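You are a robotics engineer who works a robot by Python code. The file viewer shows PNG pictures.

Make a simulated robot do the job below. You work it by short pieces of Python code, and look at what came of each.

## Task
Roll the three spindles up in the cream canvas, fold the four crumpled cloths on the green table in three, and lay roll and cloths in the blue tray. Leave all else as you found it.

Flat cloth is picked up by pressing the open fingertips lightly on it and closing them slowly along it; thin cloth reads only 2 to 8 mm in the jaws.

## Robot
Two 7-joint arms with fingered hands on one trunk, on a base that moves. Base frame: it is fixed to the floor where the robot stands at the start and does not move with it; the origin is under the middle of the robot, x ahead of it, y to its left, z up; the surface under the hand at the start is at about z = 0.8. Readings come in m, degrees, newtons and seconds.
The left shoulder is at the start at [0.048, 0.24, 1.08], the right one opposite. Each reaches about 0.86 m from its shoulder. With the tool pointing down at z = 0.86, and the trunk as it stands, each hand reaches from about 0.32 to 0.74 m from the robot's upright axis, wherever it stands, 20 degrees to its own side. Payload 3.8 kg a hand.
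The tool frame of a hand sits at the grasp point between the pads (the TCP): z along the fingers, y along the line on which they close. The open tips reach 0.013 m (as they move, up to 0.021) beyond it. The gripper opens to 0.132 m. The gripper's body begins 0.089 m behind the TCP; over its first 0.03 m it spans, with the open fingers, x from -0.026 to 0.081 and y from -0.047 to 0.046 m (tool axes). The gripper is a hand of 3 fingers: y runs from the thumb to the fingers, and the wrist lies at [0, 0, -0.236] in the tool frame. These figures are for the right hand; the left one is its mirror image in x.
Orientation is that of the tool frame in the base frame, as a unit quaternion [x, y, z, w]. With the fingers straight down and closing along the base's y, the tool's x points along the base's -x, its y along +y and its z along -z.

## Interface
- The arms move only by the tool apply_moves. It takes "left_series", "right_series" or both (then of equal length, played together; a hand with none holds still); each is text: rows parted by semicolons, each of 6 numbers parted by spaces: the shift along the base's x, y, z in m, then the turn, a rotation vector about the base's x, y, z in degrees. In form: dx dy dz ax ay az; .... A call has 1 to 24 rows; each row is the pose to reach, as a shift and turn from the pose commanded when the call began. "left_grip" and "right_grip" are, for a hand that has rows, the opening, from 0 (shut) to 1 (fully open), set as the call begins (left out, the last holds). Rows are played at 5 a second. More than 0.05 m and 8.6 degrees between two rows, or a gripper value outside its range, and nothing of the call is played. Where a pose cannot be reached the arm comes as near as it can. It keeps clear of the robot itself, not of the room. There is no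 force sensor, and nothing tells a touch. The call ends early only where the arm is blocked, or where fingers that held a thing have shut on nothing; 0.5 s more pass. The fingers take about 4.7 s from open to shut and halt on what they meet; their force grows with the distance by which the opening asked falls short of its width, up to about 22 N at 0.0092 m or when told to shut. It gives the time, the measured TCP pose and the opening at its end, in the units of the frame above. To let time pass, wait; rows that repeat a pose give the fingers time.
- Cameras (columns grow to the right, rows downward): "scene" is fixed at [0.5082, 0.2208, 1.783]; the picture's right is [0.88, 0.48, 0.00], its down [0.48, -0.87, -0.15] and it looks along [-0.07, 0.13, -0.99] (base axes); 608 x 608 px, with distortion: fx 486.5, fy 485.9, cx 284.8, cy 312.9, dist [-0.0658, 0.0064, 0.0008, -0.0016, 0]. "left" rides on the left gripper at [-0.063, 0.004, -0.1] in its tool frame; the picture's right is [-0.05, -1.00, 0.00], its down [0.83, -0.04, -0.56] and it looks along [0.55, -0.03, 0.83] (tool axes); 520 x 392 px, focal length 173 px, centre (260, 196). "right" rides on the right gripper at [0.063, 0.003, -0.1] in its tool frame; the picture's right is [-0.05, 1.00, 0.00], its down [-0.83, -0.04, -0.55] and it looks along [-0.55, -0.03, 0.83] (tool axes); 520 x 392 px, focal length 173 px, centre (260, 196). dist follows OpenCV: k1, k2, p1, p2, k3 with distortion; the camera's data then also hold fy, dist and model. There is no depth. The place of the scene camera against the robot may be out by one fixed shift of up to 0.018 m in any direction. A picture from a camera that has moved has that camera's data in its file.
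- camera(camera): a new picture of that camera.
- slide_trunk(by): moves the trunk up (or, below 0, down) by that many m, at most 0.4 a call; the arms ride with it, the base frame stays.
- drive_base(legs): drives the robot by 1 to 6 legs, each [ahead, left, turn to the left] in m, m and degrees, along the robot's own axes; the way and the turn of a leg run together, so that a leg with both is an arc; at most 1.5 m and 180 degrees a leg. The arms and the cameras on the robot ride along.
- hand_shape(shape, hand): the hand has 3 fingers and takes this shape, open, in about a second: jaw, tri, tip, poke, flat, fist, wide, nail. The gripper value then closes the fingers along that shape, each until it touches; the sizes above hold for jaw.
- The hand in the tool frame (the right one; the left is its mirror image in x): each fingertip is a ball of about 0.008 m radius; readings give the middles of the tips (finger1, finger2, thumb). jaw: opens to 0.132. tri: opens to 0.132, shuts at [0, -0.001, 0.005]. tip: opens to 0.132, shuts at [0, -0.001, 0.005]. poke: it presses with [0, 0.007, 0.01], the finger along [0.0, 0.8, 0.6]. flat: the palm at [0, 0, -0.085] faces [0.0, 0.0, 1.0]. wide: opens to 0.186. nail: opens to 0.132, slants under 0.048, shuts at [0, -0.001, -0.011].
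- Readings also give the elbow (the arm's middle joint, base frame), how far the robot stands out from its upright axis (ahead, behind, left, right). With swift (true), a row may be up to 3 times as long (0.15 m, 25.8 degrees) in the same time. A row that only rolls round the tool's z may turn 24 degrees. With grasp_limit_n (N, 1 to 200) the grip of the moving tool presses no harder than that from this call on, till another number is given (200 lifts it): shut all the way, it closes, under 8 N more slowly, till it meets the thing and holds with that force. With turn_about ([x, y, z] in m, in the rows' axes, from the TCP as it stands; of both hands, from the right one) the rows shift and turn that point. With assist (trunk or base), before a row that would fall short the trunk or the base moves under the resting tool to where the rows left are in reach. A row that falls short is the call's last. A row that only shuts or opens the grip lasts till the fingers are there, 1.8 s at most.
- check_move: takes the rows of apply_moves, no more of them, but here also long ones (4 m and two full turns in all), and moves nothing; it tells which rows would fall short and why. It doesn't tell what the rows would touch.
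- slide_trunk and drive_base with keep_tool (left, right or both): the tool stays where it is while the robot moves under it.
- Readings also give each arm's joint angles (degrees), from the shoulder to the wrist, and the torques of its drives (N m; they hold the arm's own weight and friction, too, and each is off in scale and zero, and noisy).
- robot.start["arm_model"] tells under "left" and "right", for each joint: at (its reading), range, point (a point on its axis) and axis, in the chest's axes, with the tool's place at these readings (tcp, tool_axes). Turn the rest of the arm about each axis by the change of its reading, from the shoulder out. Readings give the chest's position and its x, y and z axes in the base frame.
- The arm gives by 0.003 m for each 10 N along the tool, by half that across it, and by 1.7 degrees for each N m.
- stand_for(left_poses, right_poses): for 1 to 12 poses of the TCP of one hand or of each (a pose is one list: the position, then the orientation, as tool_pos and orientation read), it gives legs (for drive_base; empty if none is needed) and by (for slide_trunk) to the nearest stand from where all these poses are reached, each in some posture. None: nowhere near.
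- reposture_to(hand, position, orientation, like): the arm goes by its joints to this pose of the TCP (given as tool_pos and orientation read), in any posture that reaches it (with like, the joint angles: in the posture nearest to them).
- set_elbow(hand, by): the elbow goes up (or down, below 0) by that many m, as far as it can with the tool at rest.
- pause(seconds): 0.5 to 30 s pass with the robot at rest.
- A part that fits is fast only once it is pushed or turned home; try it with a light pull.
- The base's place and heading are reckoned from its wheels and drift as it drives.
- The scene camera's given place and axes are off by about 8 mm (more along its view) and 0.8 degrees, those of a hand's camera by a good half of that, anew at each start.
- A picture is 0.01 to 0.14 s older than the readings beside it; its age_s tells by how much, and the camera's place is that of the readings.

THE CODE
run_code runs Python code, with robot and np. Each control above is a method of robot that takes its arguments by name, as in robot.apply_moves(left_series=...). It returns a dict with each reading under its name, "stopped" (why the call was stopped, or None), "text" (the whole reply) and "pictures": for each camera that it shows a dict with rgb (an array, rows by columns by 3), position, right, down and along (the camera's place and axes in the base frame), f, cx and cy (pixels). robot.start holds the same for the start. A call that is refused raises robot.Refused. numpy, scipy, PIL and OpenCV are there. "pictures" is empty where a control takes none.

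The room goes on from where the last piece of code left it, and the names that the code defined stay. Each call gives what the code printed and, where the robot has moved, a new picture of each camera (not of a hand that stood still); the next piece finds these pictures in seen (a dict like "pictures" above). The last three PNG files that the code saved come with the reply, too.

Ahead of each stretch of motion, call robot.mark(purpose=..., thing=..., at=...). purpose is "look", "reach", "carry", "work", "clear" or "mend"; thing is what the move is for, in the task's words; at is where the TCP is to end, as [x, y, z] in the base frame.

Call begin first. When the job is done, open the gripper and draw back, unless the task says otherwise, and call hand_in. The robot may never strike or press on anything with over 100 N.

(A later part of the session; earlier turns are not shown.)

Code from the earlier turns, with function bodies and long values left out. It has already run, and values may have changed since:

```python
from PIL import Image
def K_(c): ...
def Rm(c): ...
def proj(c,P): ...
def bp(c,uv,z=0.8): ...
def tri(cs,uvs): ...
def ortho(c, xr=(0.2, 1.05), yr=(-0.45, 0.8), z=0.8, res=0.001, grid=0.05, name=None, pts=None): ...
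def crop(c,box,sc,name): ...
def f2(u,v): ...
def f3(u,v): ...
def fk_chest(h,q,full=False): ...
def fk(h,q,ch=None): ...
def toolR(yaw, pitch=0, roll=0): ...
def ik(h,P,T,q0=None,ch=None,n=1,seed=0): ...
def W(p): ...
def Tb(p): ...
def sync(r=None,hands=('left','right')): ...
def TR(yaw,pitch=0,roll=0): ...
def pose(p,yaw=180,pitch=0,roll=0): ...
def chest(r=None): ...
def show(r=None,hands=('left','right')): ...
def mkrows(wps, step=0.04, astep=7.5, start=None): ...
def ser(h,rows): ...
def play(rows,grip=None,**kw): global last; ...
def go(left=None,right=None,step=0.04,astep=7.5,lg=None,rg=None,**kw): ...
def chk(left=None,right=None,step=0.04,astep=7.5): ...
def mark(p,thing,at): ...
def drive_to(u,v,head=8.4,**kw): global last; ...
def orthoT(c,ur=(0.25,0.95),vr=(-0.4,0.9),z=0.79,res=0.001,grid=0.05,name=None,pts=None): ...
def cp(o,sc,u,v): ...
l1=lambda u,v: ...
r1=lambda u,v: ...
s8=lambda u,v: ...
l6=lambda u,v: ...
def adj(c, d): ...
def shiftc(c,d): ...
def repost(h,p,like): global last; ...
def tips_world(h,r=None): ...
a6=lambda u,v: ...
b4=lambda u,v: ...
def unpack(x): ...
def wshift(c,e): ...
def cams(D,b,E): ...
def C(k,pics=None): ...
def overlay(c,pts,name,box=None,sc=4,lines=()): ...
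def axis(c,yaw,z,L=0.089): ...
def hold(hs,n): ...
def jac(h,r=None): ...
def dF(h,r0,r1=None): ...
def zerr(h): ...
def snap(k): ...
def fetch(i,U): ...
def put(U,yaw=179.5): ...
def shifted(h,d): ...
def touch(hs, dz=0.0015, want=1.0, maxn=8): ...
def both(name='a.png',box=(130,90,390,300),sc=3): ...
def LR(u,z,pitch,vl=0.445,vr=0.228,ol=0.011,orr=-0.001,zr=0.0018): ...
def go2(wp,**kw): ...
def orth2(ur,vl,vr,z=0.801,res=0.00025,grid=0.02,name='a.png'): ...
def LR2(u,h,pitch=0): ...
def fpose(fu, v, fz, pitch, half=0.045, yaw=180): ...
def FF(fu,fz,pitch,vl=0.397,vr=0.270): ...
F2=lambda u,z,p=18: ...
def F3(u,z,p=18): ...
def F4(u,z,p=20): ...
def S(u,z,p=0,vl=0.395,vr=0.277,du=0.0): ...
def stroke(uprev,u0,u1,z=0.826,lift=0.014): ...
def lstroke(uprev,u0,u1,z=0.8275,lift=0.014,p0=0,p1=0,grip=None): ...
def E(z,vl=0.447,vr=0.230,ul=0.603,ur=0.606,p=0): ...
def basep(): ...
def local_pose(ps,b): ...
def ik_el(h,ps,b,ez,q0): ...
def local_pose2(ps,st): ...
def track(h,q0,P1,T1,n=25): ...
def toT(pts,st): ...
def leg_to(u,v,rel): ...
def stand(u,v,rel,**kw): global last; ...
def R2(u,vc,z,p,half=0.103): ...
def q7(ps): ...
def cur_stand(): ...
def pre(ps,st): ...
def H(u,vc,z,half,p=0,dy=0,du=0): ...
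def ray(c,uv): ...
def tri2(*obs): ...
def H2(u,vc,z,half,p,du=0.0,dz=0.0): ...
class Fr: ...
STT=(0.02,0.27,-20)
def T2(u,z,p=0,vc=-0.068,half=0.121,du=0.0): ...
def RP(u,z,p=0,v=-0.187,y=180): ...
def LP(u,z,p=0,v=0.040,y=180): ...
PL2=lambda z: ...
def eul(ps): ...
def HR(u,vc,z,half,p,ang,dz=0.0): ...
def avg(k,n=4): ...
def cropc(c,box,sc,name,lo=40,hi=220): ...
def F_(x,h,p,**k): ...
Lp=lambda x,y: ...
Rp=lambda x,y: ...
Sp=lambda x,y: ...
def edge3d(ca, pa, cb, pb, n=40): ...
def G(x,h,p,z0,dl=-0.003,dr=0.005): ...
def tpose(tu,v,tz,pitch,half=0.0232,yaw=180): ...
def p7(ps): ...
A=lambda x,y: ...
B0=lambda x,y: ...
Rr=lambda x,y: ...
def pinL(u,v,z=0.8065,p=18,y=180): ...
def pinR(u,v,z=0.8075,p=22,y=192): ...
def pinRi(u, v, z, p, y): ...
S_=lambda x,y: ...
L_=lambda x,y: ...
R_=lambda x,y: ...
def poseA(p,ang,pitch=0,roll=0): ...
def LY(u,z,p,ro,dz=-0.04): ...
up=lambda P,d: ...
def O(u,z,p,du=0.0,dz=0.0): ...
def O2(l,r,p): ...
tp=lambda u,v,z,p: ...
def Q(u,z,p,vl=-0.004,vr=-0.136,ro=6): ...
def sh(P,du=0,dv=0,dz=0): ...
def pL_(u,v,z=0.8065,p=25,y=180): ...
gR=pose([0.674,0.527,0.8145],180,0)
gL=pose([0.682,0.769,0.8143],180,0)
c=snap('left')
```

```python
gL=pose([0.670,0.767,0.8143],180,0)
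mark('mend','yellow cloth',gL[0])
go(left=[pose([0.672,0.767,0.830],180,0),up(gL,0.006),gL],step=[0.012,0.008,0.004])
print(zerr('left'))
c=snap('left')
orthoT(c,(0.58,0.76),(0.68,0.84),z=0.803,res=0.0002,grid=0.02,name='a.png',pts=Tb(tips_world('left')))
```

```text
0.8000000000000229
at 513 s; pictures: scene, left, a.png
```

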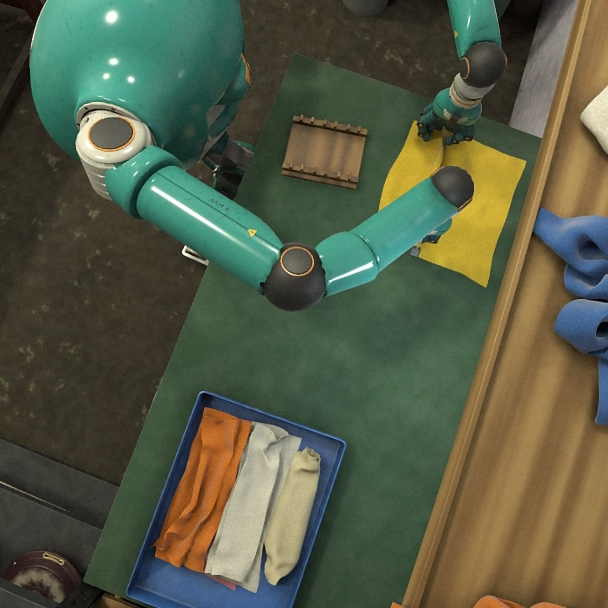

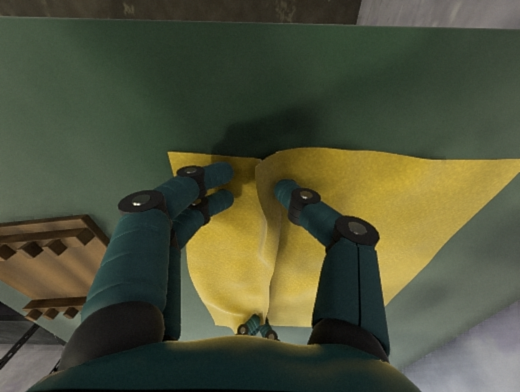

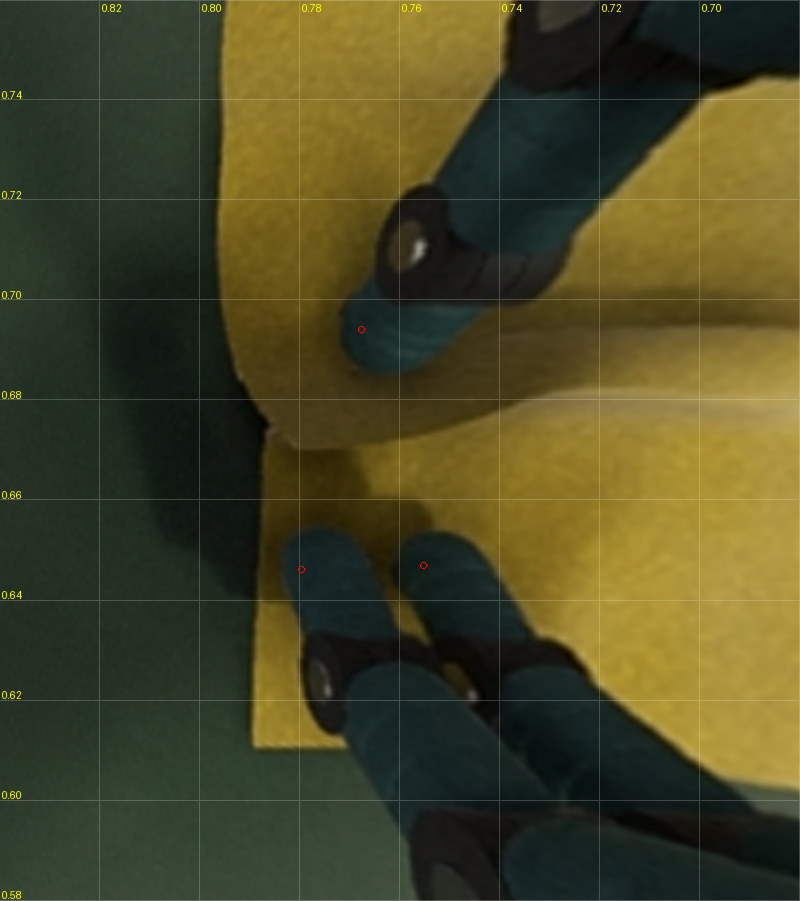

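```python
gL2=pose([0.673,0.767,0.8158],180,0)
play({'left':[gL2]*9},{'left':0},grasp_limit_n=7)
show(); both('a.png')
```

```text
t 515.4 stopped None base [0.0178, 0.6293, 7.4] chest [0.0534, 0.6333, 1.0776]
left uvz [0.6721 0.7672 0.8168] err mm [-0.9  0.2  1. ] deg [-0.  -0.2 -0.2] open 0.0 q [112.8, 57.5, -87.9, 89.1, -83.5, 77.4, 56.3]
   tips [[-0.0123, 0.0048, 0.007], [0.0121, 0.006, 0.006], [0.0002, -0.0111, 0.0042]] tq [15.06, 3.8, 5.88, -0.74, -0.08, -0.02, 0.04]
right uvz [0.6744 0.528  0.8171] err mm [0.4 1.  2.1] deg [ 0.1 -0.1  0. ] open 0.0 q [116.9, 45.9, -90.7, 81.7, -80.9, 76.6, 58.6]
   tips [[0.0113, 0.0064, 0.0057], [-0.0121, 0.0066, 0.0054], [0.0002, -0.0047, 0.005]] tq [13.13, 4.02, 5.19, -1.82, -0.24, 0.06, -0.05]
at 515 s; pictures: scene, left, a.png
```

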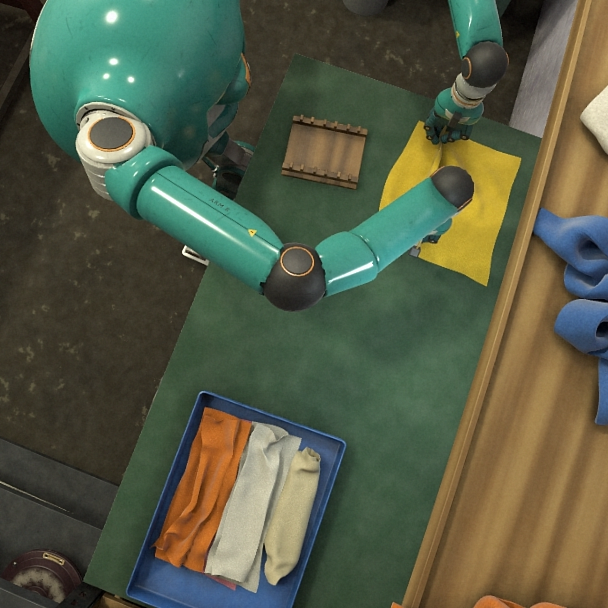

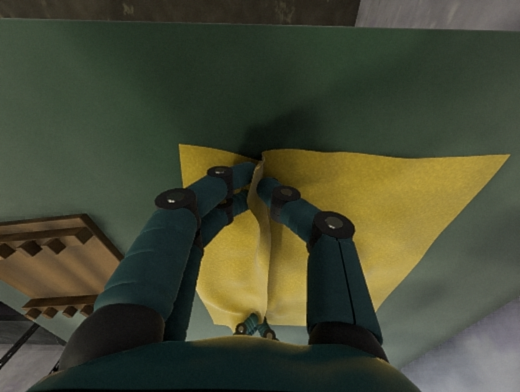

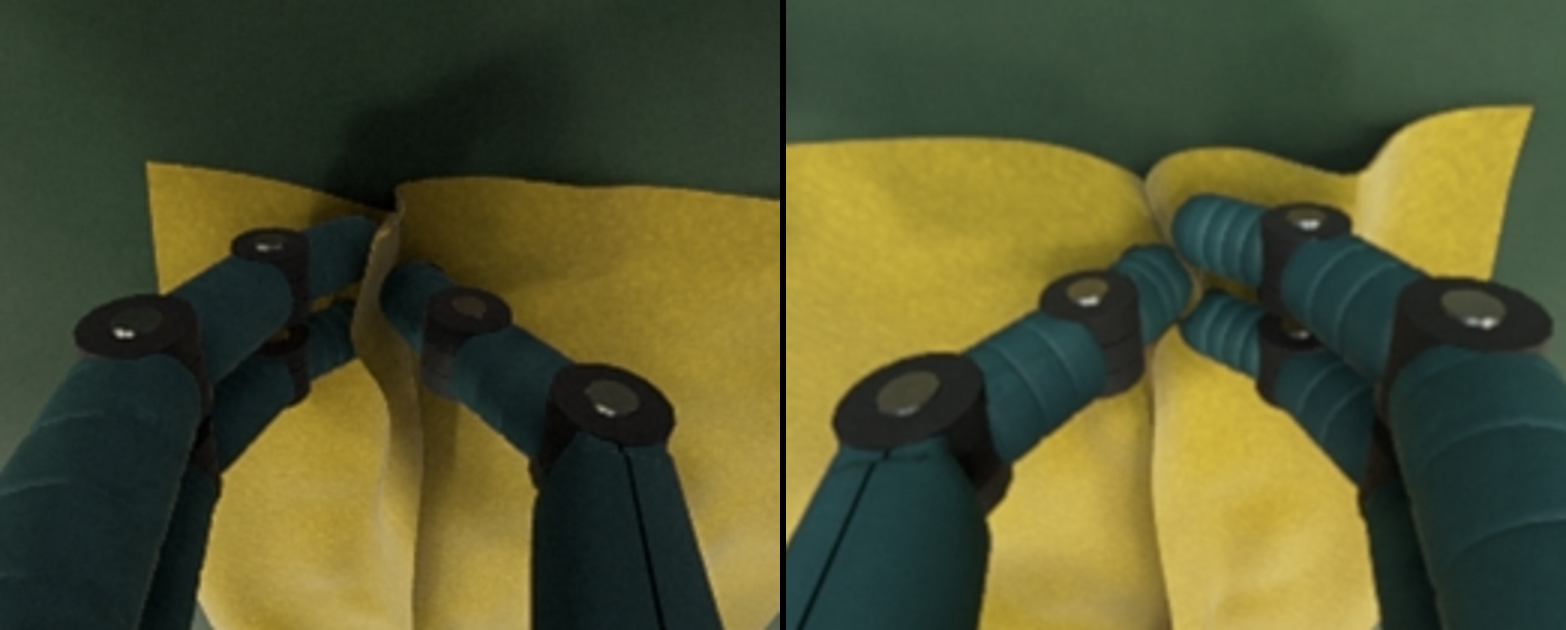

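```python
mark('work','yellow cloth',W([0.665,0.647,0.87]))
wp=[(pose([0.673,0.766,0.828],180,0),pose([0.674,0.529,0.829],180,0)),(pose([0.668,0.765,0.868],180,3),pose([0.668,0.529,0.8695],180,3))]
go2(wp,step=[0.008,0.015])
show(); both('a.png')
```

```text
t 516.9 stopped None base [0.0178, 0.6293, 7.4] chest [0.0538, 0.6335, 1.0775]
left uvz [0.6676 0.7654 0.8676] err mm [-0.4  0.4 -0.4] deg [ 0.1 -0.3 -0.1] open 0.0 q [117.1, 60.7, -85.8, 94.1, -83.0, 80.6, 59.3]
   tips [[-0.0123, 0.0048, 0.007], [0.012, 0.0047, 0.0059], [0.0002, -0.0111, 0.0042]] tq [15.38, 3.52, 6.53, -1.08, 0.04, 0.05, 0.03]
right uvz [0.6686 0.5289 0.8698] err mm [ 0.6 -0.1  0.3] deg [ 0.  -0.   0.1] open 0.0 q [121.5, 49.4, -88.7, 87.2, -80.6, 79.5, 61.9]
   tips [[0.0113, 0.0064, 0.0057], [-0.0114, 0.0074, 0.0045], [0.0002, -0.0047, 0.005]] tq [14.58, 3.76, 6.49, -2.08, -0.14, 0.19, -0.14]
at 517 s; pictures: scene, right, left, a.png
```

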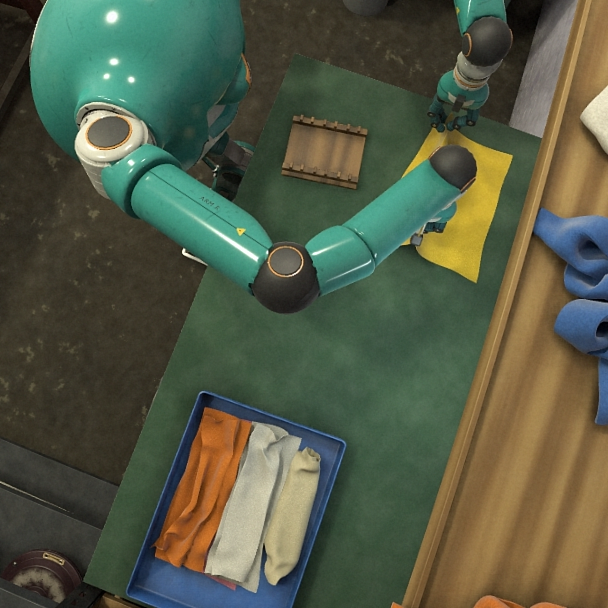

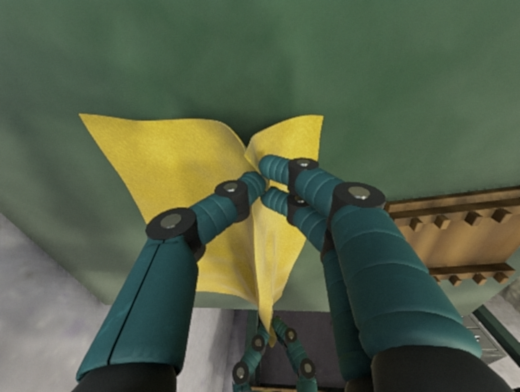

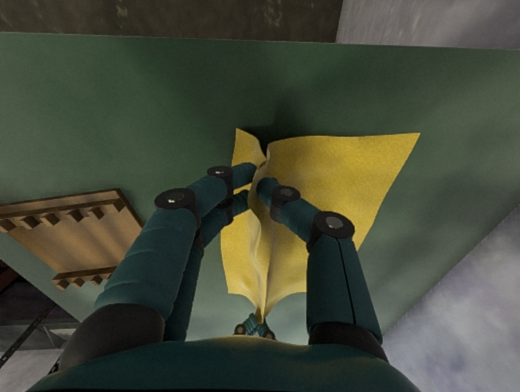

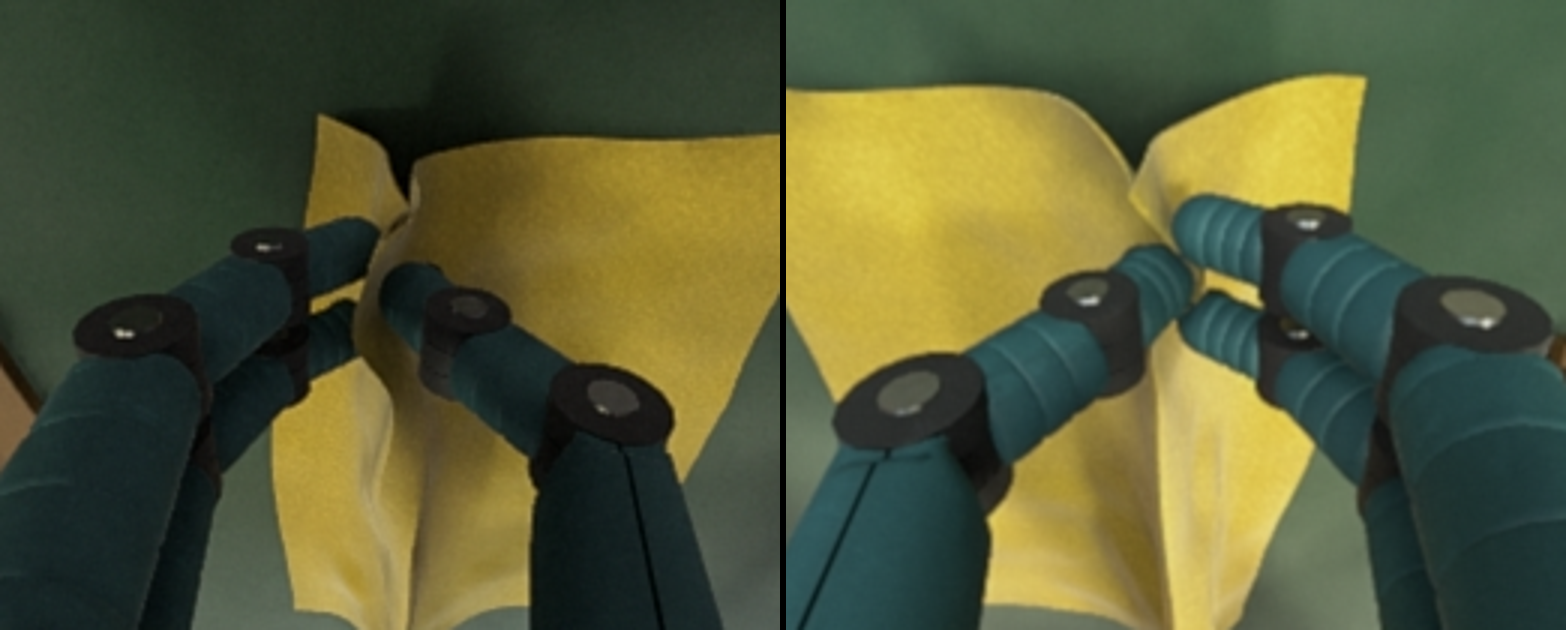

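```python
wp=[HR(0.655,0.647,0.94,0.118,6,0),HR(0.635,0.635,1.01,0.118,8,2),HR(0.61,0.59,1.07,0.118,8,10)]
mark('carry','yellow cloth',wp[-1][0][0])
chk([w[0] for w in wp],[w[1] for w in wp])
go2(wp,step=0.022)
show(); both('a.png',box=(130,60,390,330))
```

```text
6 rows: every row is in reach
left fingertips at the last pose, as now bent (base frame): [[0.473, 0.795, 1.062], [0.48, 0.772, 1.064], [0.491, 0.788, 1.067]]
right fingertips at the last pose, as now bent (base frame): [[0.553, 0.548, 1.065], [0.545, 0.57, 1.065], [0.56, 0.563, 1.067]]
t 519.8 stopped None base [0.0178, 0.6293, 7.4] chest [0.0542, 0.6334, 1.0768]
left uvz [0.5891 0.7063 1.0698] err mm [-0.4  0.1 -0.2] deg [-0.1  0.1 -0.1] open 0.0 q [140.0, 60.9, -78.6, 100.5, -68.3, 96.3, 82.7]
   tips [[-0.0123, 0.0048, 0.007], [0.012, 0.0047, 0.0059], [0.0002, -0.0111, 0.0042]] tq [13.05, 2.22, 5.53, -2.25, -0.08, -0.02, -0.01]
right uvz [0.6303 0.4739 1.0716] err mm [-0.2  0.1  0.1] deg [ 0.1 -0.1 -0. ] open 0.0 q [138.0, 63.4, -80.1, 92.9, -70.8, 97.1, 50.0]
   tips [[0.0113, 0.0064, 0.0057], [-0.0114, 0.0074, 0.0045], [0.0002, -0.0047, 0.005]] tq [12.74, 1.07, 6.38, -3.68, -0.34, 0.16, -0.1]
at 520 s; pictures: scene, right, left, a.png
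```

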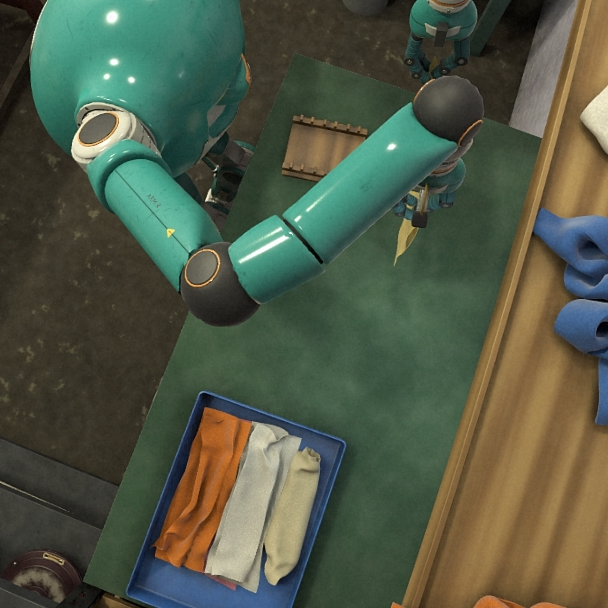

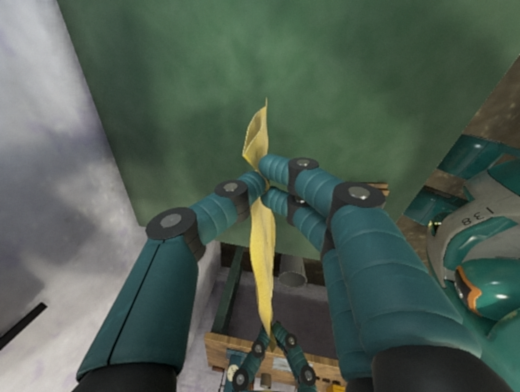

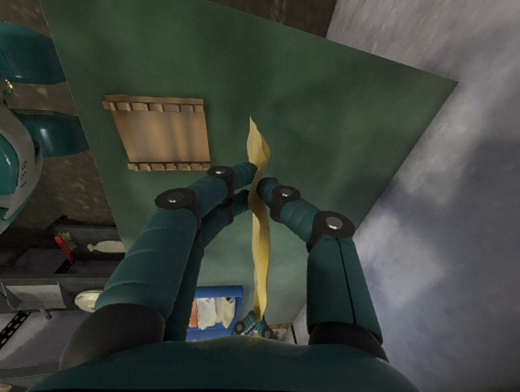

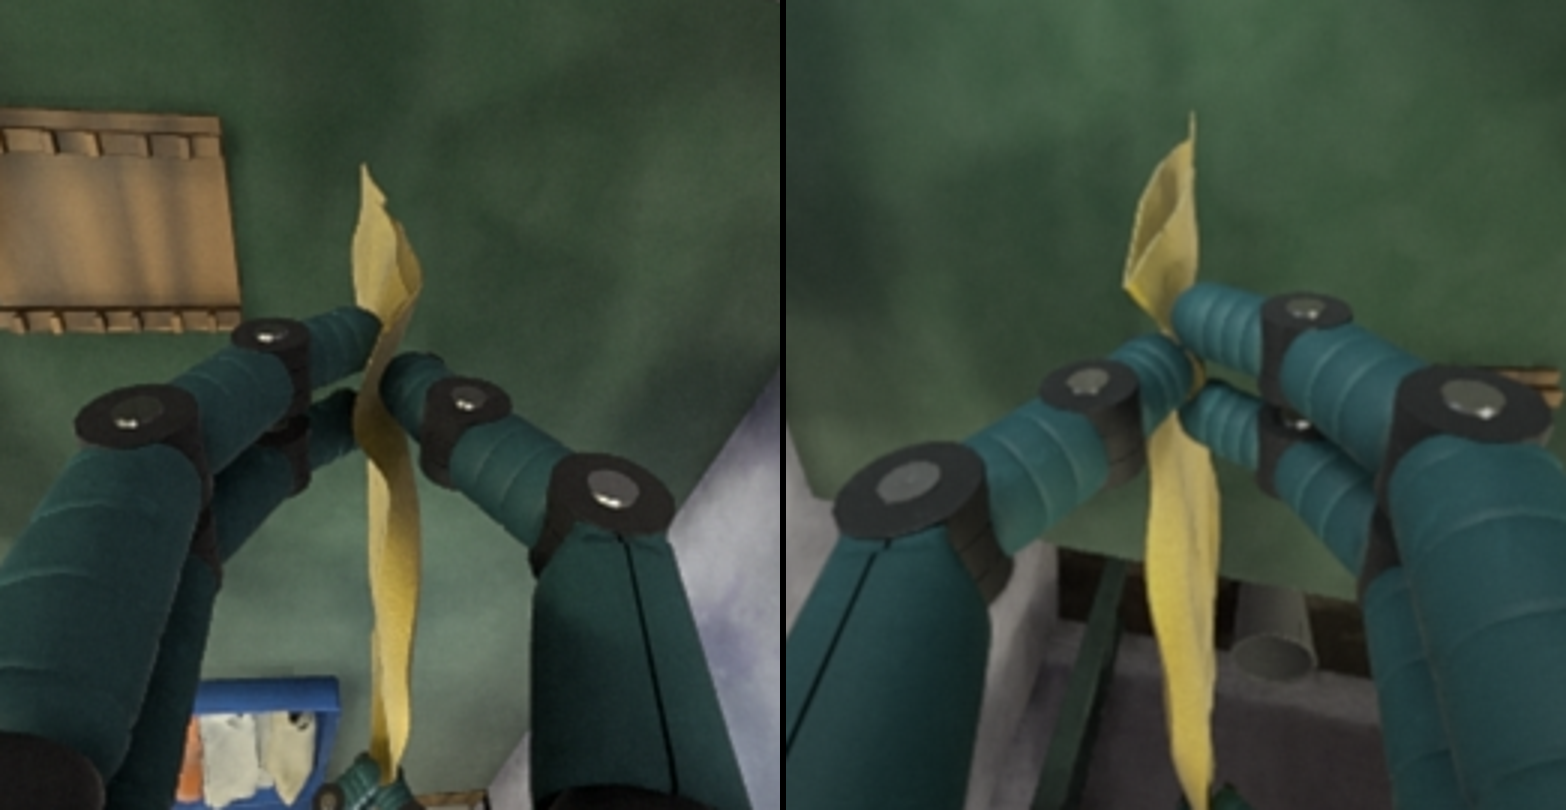

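```python
mark('carry','yellow cloth',W([0.58,0.05,1.07]))
r=stand(*STT)
show(); print(cur_stand()); both('a.png',box=(130,60,390,330))
```

```text
t 524.3 stopped None base [-0.0281, 0.261, -12.4] chest [0.0119, 0.2536, 1.0771]
left uvz [0.4958 0.1818 1.0697] err mm [0. 0. 0.] deg [0. 0. 0.] open 0.0 q [139.9, 60.9, -78.6, 100.5, -68.3, 96.3, 82.6]
   tips [[-0.0123, 0.0048, 0.007], [0.012, 0.0047, 0.0059], [0.0002, -0.0105, 0.0054]] tq [13.07, 2.03, 5.66, -2.32, -0.13, 0.04, 0.06]
right uvz [ 0.4559 -0.0511  1.0716] err mm [0. 0. 0.] deg [0. 0. 0.] open 0.0 q [138.0, 63.3, -80.1, 92.8, -70.9, 97.1, 50.0]
   tips [[0.0113, 0.0064, 0.0057], [-0.0114, 0.0074, 0.0045], [0.0002, -0.0047, 0.005]] tq [12.82, 1.56, 6.84, -3.38, -0.26, 0.05, -0.07]
(np.float64(0.010329117898529465), np.float64(0.2623050120059437), -20.8)
at 525 s; pictures: scene, right, left, a.png
```

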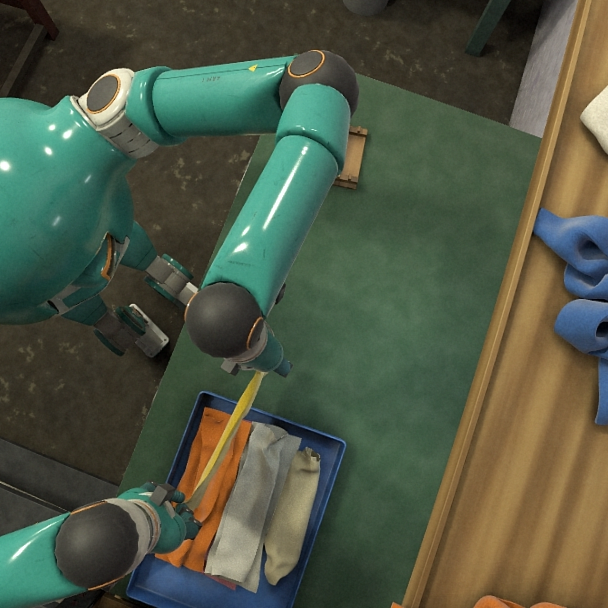

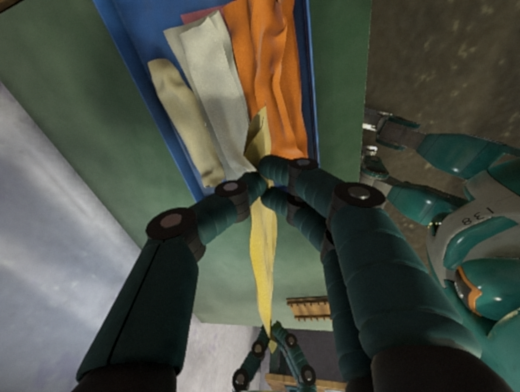

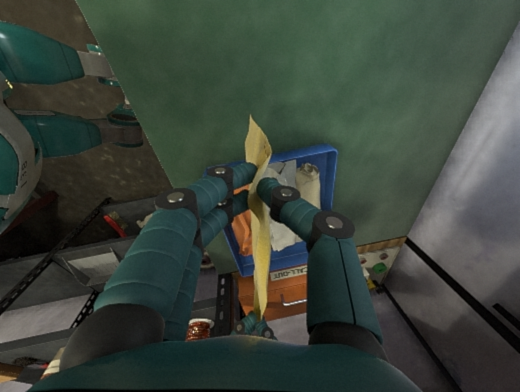

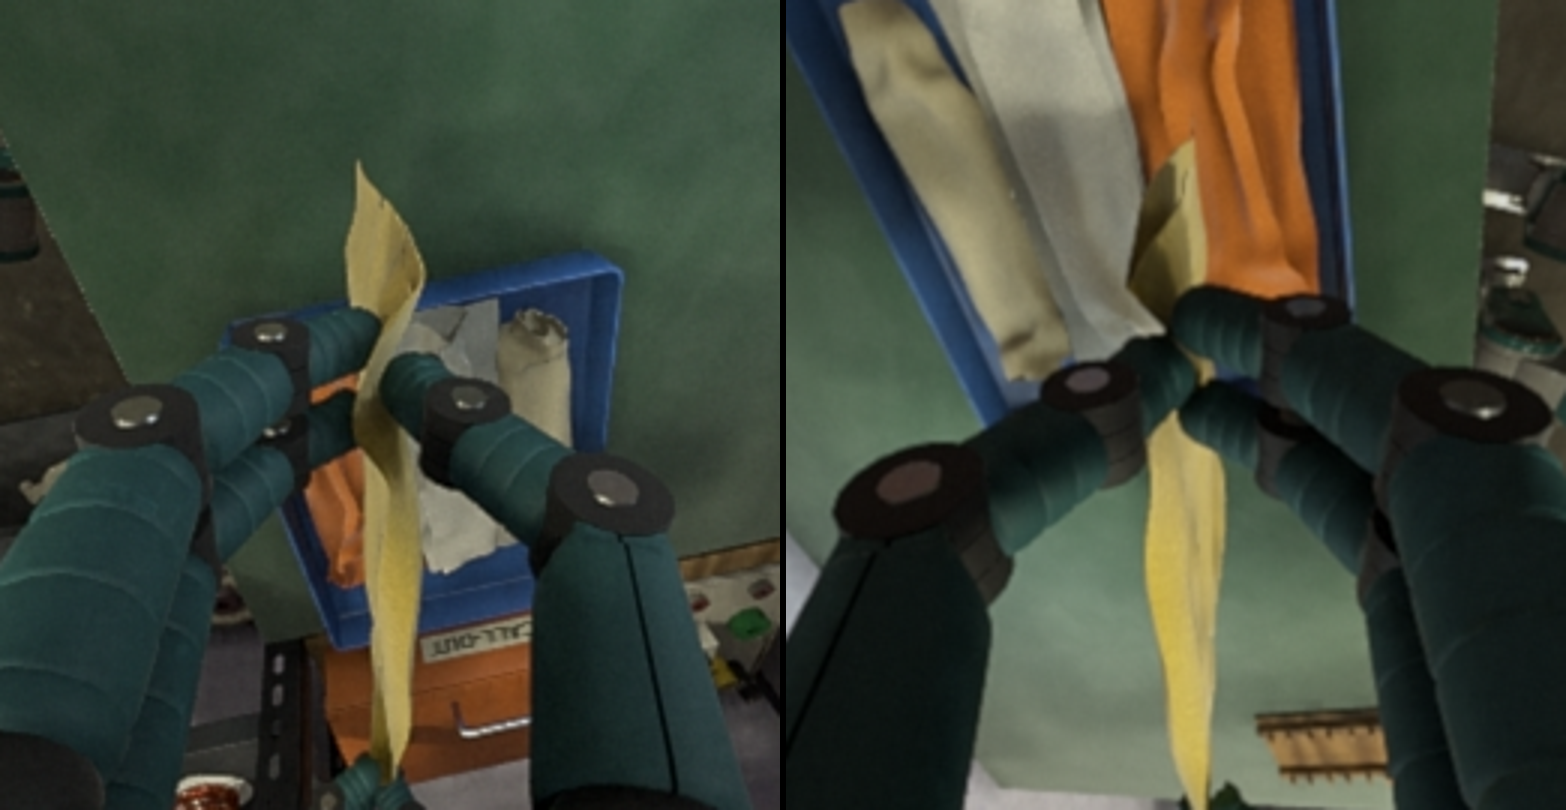

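```python
mark('carry','yellow cloth',W([0.595,-0.072,1.06]))
STT2=(0.075,0.26,-20)
r=stand(*STT2); print(r['stopped'],cur_stand())
VC=-0.072; HF=0.118
wp=[O(0.597,1.06,10)]
chk([w[0] for w in wp]+[O(0.5,0.94,0)[0],O(0.585,0.856,0)[0]],[w[1] for w in wp]+[O(0.5,0.94,0)[1],O(0.585,0.856,0)[1]])
```

```text
None (np.float64(0.07849074301424337), np.float64(0.2584059272947739), -20.0)
14 rows: every row is in reach
left fingertips at the last pose, as now bent (base frame): [[0.565, 0.142, 0.85], [0.568, 0.118, 0.851], [0.581, 0.132, 0.852]]
right fingertips at the last pose, as now bent (base frame): [[0.601, -0.115, 0.852], [0.597, -0.091, 0.853], [0.611, -0.101, 0.853]]
at 526 s; pictures: scene, right, left
```

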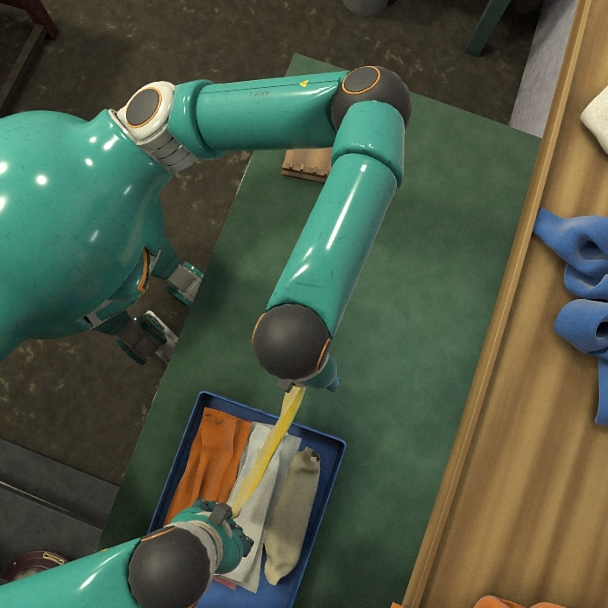

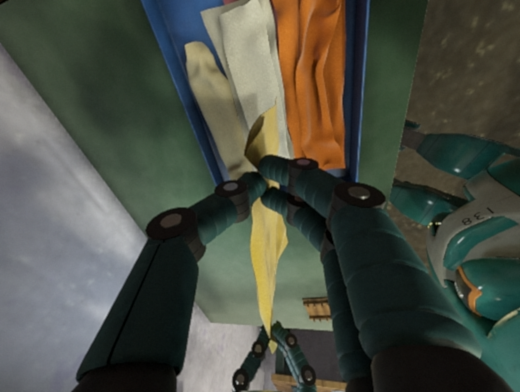

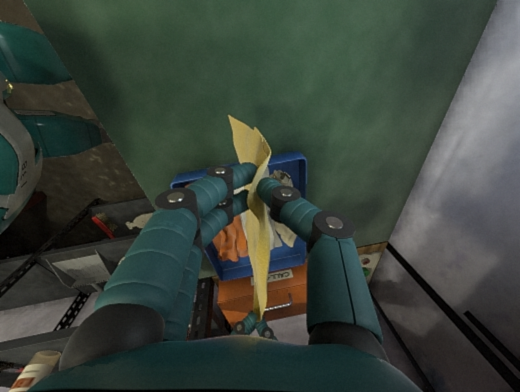

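```python
wp=[HR(0.578,0.0,1.07,0.118,9,-5),O(0.595,1.06,10)]
mark('carry','yellow cloth',wp[-1][0][0])
go2(wp,step=0.025)
show(); both('a.png',box=(130,40,390,330))
cl=avg('left',3); cr=avg('right',3); cs=avg('scene',3)
orthoT(cl,(0.38,0.72),(-0.3,0.12),z=0.835,res=0.0006,grid=0.02,name='_1.png')
orthoT(cr,(0.38,0.72),(-0.3,0.12),z=0.835,res=0.0006,grid=0.02,name='_2.png')
a,b=Image.open('_1.png'),Image.open('_2.png'); I=Image.new('RGB',(a.size[0]*2+6,a.size[1])); I.paste(a,(0,0)); I.paste(b,(a.size[0]+6,0))
import os; os.remove('_1.png'); os.remove('_2.png'); I.save('b.png')
```

```text
t 528.2 stopped None base [0.0401, 0.2672, -11.6] chest [0.0773, 0.2615, 1.0772]
left uvz [0.5945 0.0469 1.0603] err mm [-0.5  0.9  0.3] deg [-0.  -0.   0.1] open 0.0 q [141.5, 33.4, -82.9, 66.8, -74.5, 97.4, 84.1]
   tips [[-0.0123, 0.0048, 0.007], [0.012, 0.0047, 0.0059], [0.0002, -0.0105, 0.0054]] tq [15.77, 5.03, 5.4, -1.72, -0.25, -0.07, 0.08]
right uvz [ 0.594  -0.1898  1.0618] err mm [-1.   0.2  0.3] deg [-0.3 -0.2  0.2] open 0.0 q [130.7, 63.4, -79.7, 65.1, -77.3, 96.1, 11.7]
   tips [[0.0113, 0.0064, 0.0057], [-0.0114, 0.0074, 0.0045], [0.0002, -0.0047, 0.005]] tq [13.75, 2.59, 5.43, -1.92, -0.36, -0.25, -0.09]
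at 529 s; pictures: scene, right, left, a.png, b.png
```

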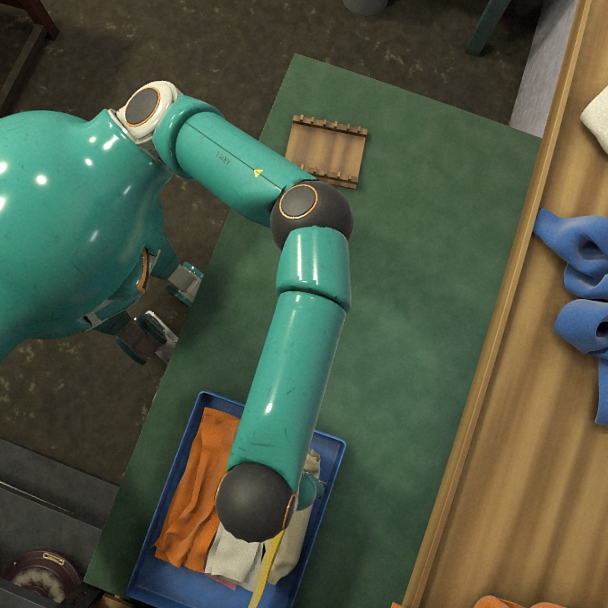

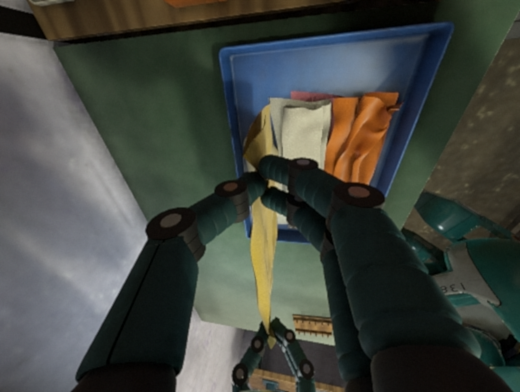

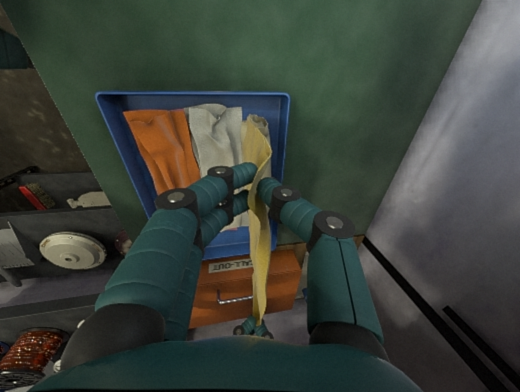

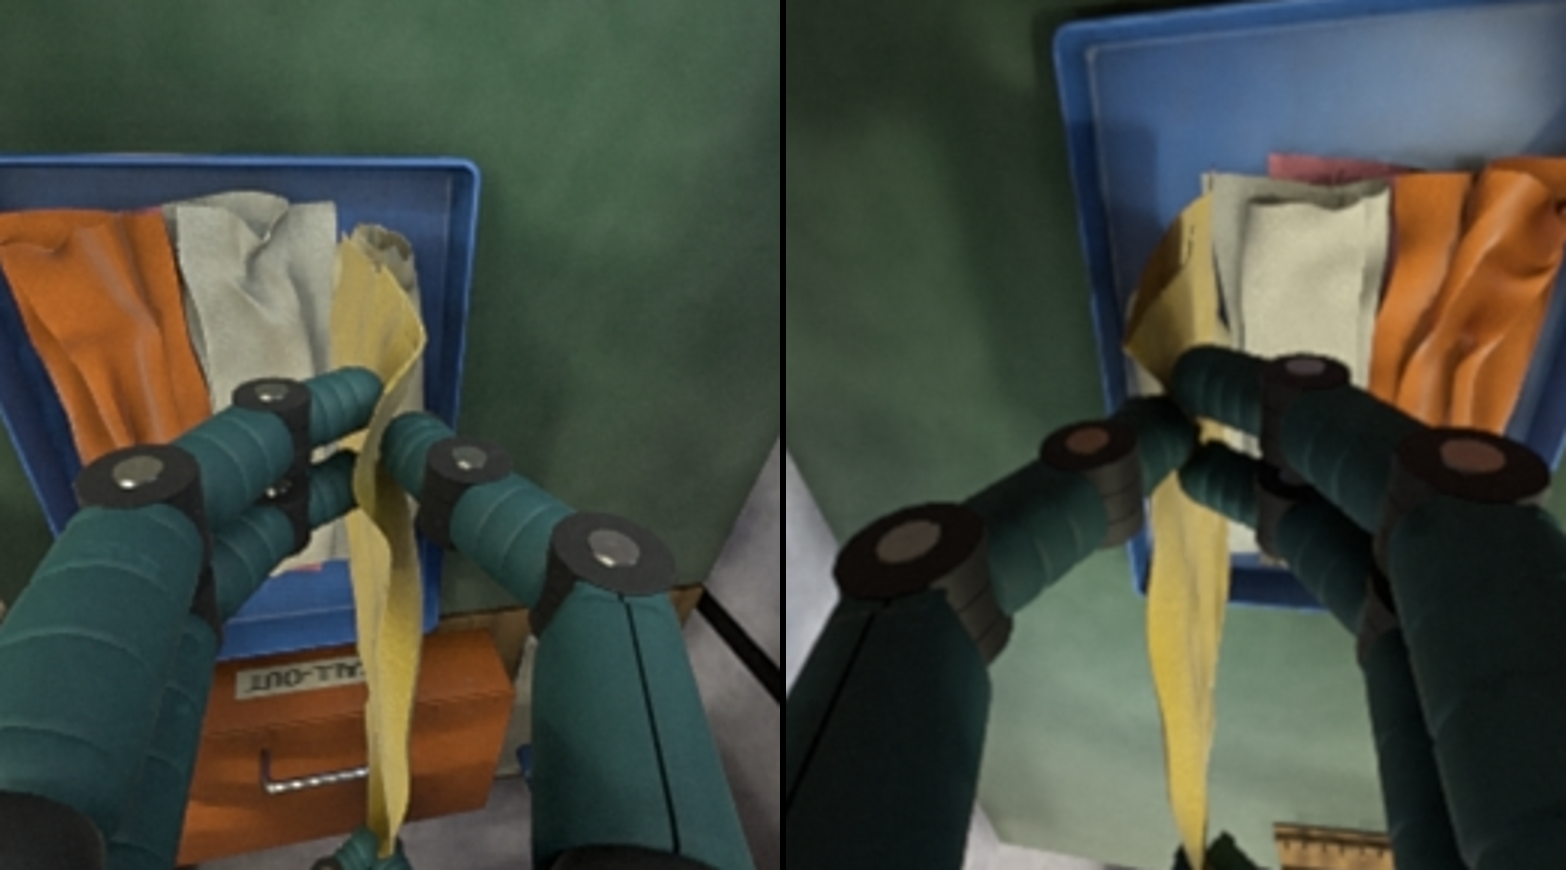

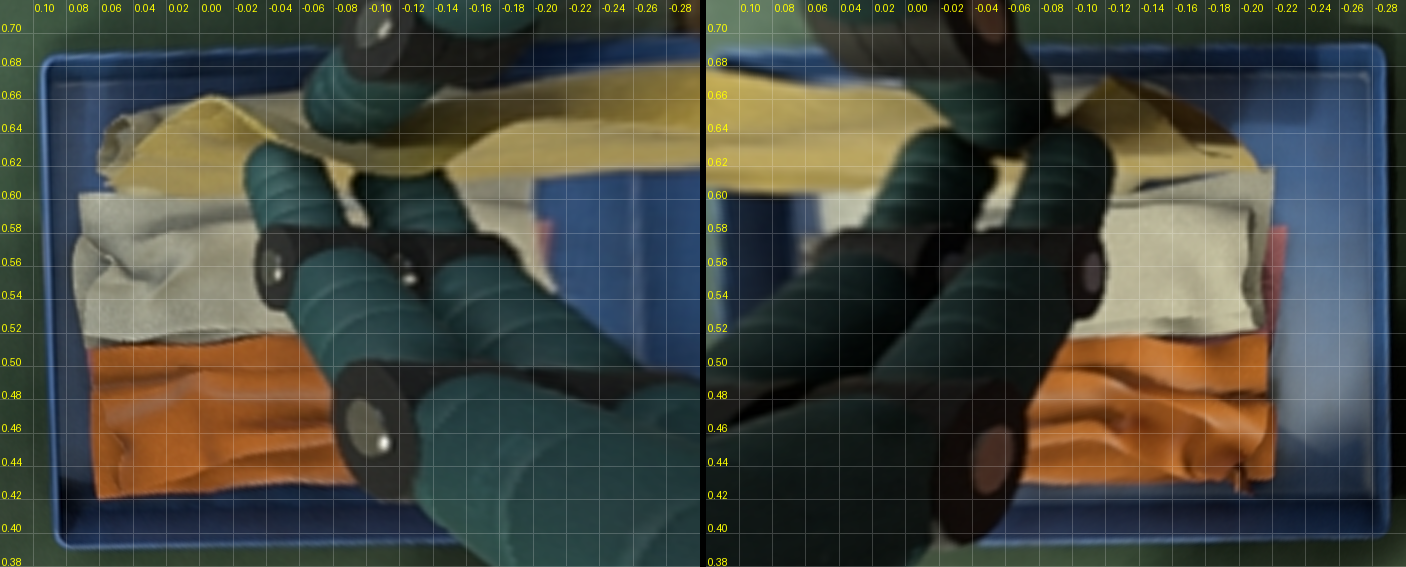

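```python
wp=[O2((0.592,1.023),(0.592,1.039),10),O2((0.562,0.986),(0.562,1.003),9),O2((0.53,0.952),(0.53,0.969),7)]
mark('work','yellow cloth',wp[-1][0][0])
go2(wp,step=0.014)
show(); both('a.png',box=(130,40,390,330))
orth2((0.44,0.68),(-0.06,0.12),(-0.26,-0.08),z=0.838,res=0.0003,grid=0.02,name='b.png')
```

```text
t 531.8 stopped None base [0.0401, 0.2671, -11.6] chest [0.0777, 0.2612, 1.0758]
left uvz [0.5293 0.0461 0.9526] err mm [-0.7  0.1  0.6] deg [0.3 0.1 0.2] open 0.0 q [134.7, 34.4, -85.6, 86.4, -75.9, 87.1, 100.2]
   tips [[-0.0123, 0.0048, 0.007], [0.012, 0.0047, 0.0059], [0.0002, -0.0105, 0.0054]] tq [15.47, 4.73, 6.16, -1.97, -0.02, 0.12, 0.01]
right uvz [ 0.5295 -0.1895  0.9709] err mm [-0.5  0.5  0.4] deg [ 0.2 -0.3 -0. ] open 0.0 q [123.0, 76.0, -82.3, 89.5, -76.6, 87.3, 20.8]
   tips [[0.0113, 0.0064, 0.0057], [-0.0114, 0.0074, 0.0045], [0.0002, -0.0047, 0.005]] tq [12.02, 2.33, 6.71, -2.77, -0.13, 0.04, -0.17]
at 533 s; pictures: scene, right, left, a.png, b.png
```

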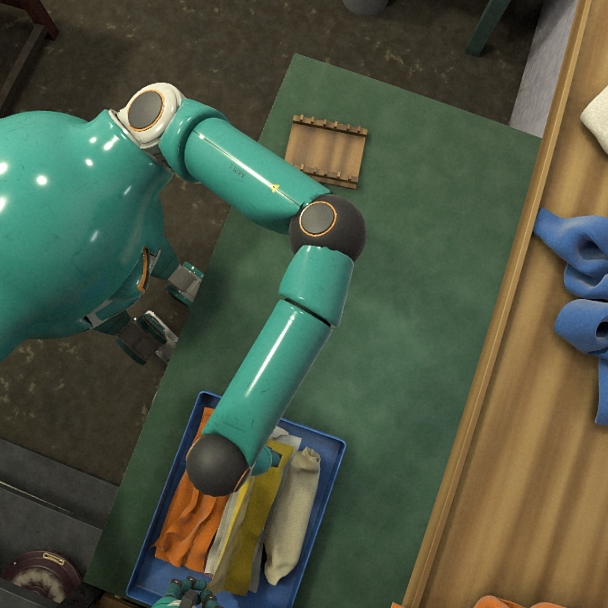

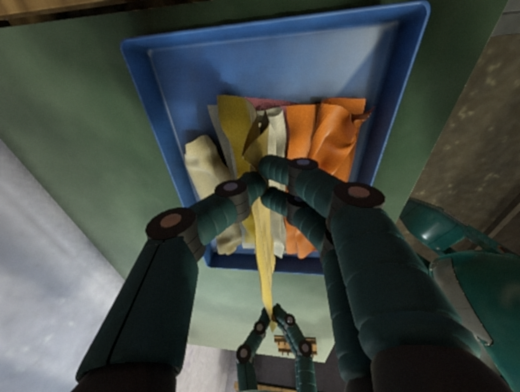

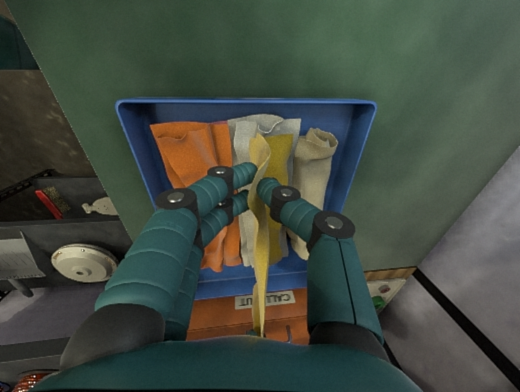

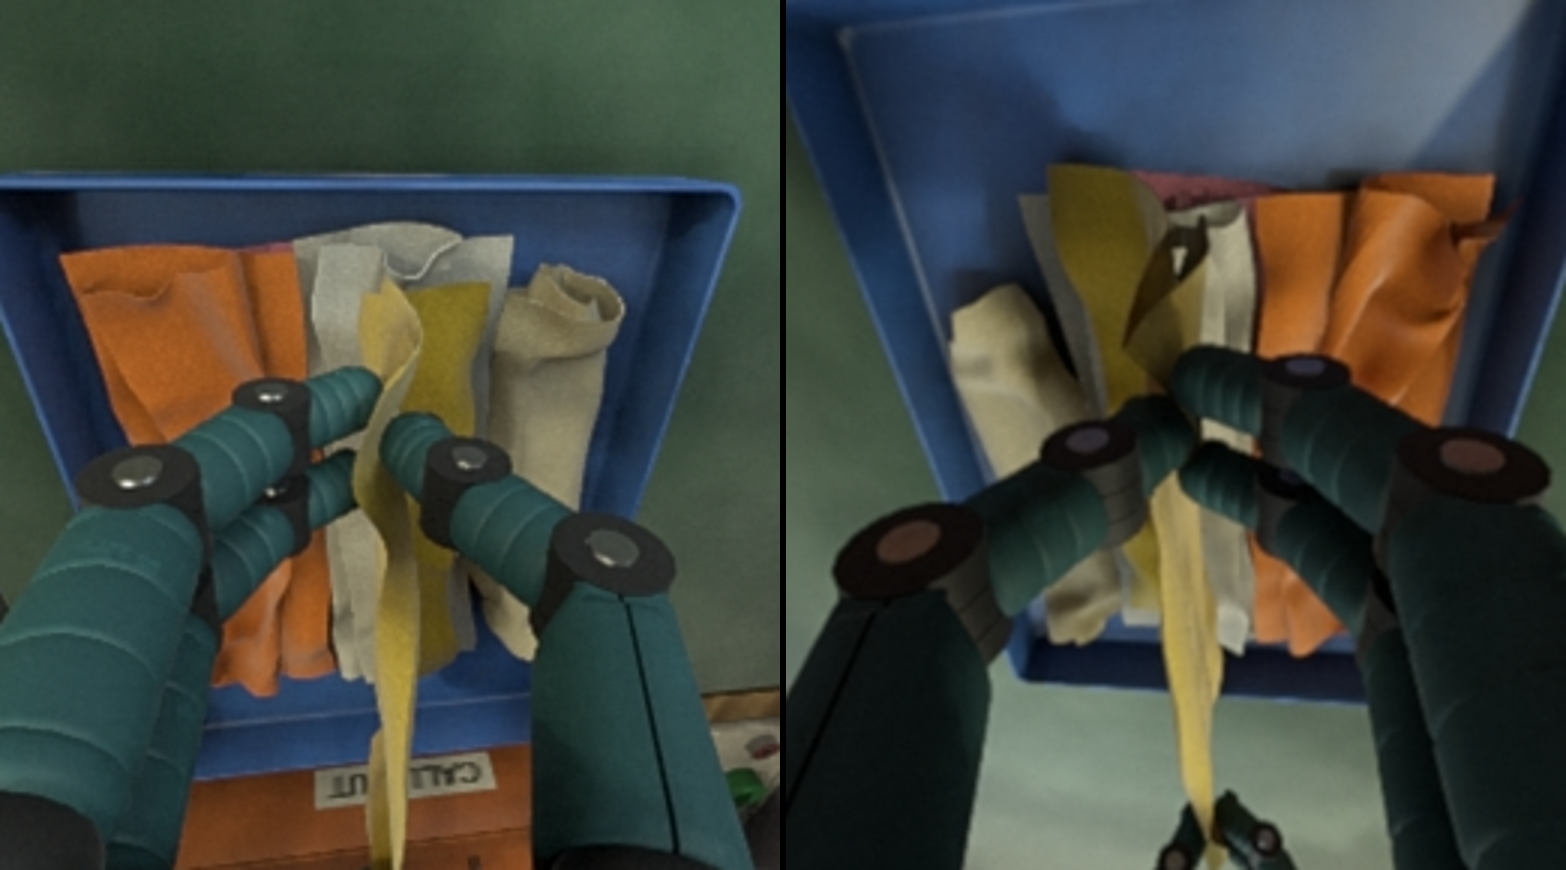

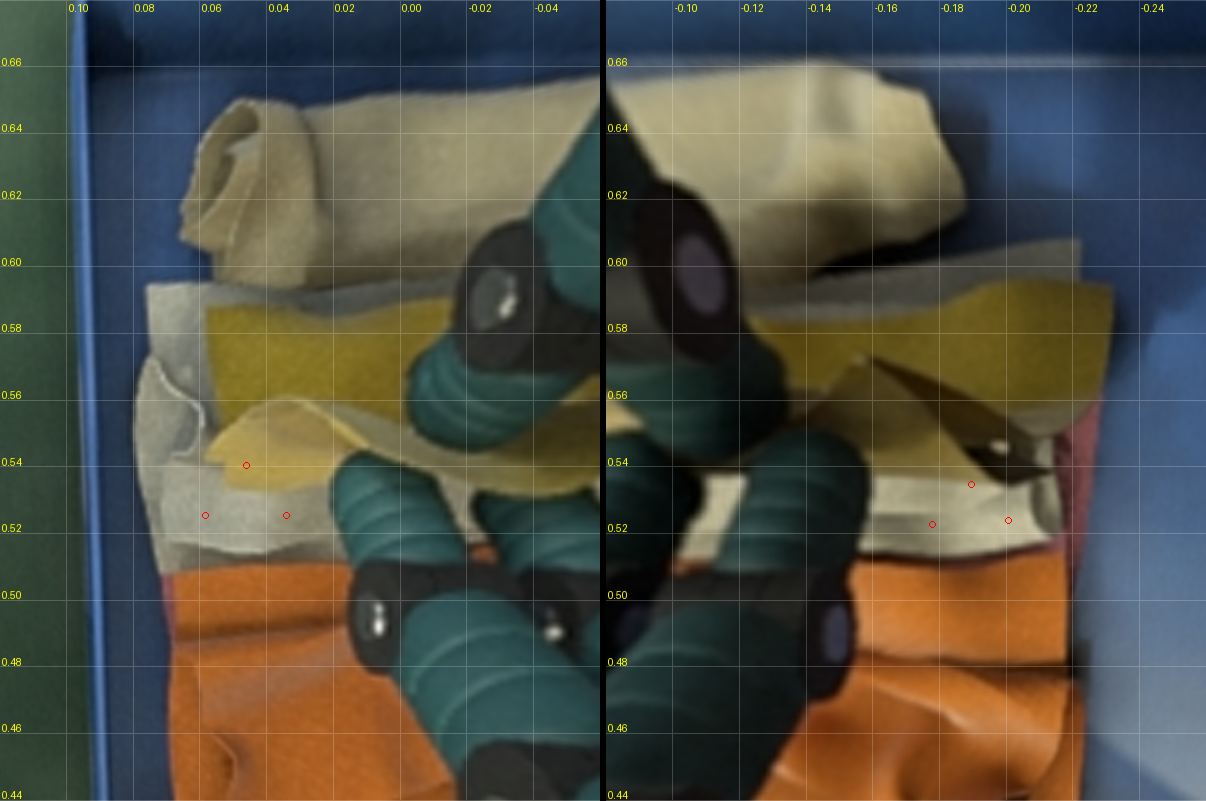

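```python
cl=avg('left',6); cr=avg('right',6); cs=avg('scene',6)
cropc(cs,(195,410,325,608),5,'a.png',10,200)
cropc(cl,(220,105,330,280),6,'b.png',10,200)
cropc(cr,(190,85,300,265),6,'c.png',10,200)
```

```text
at 533 s; pictures: a.png, b.png, c.png
```

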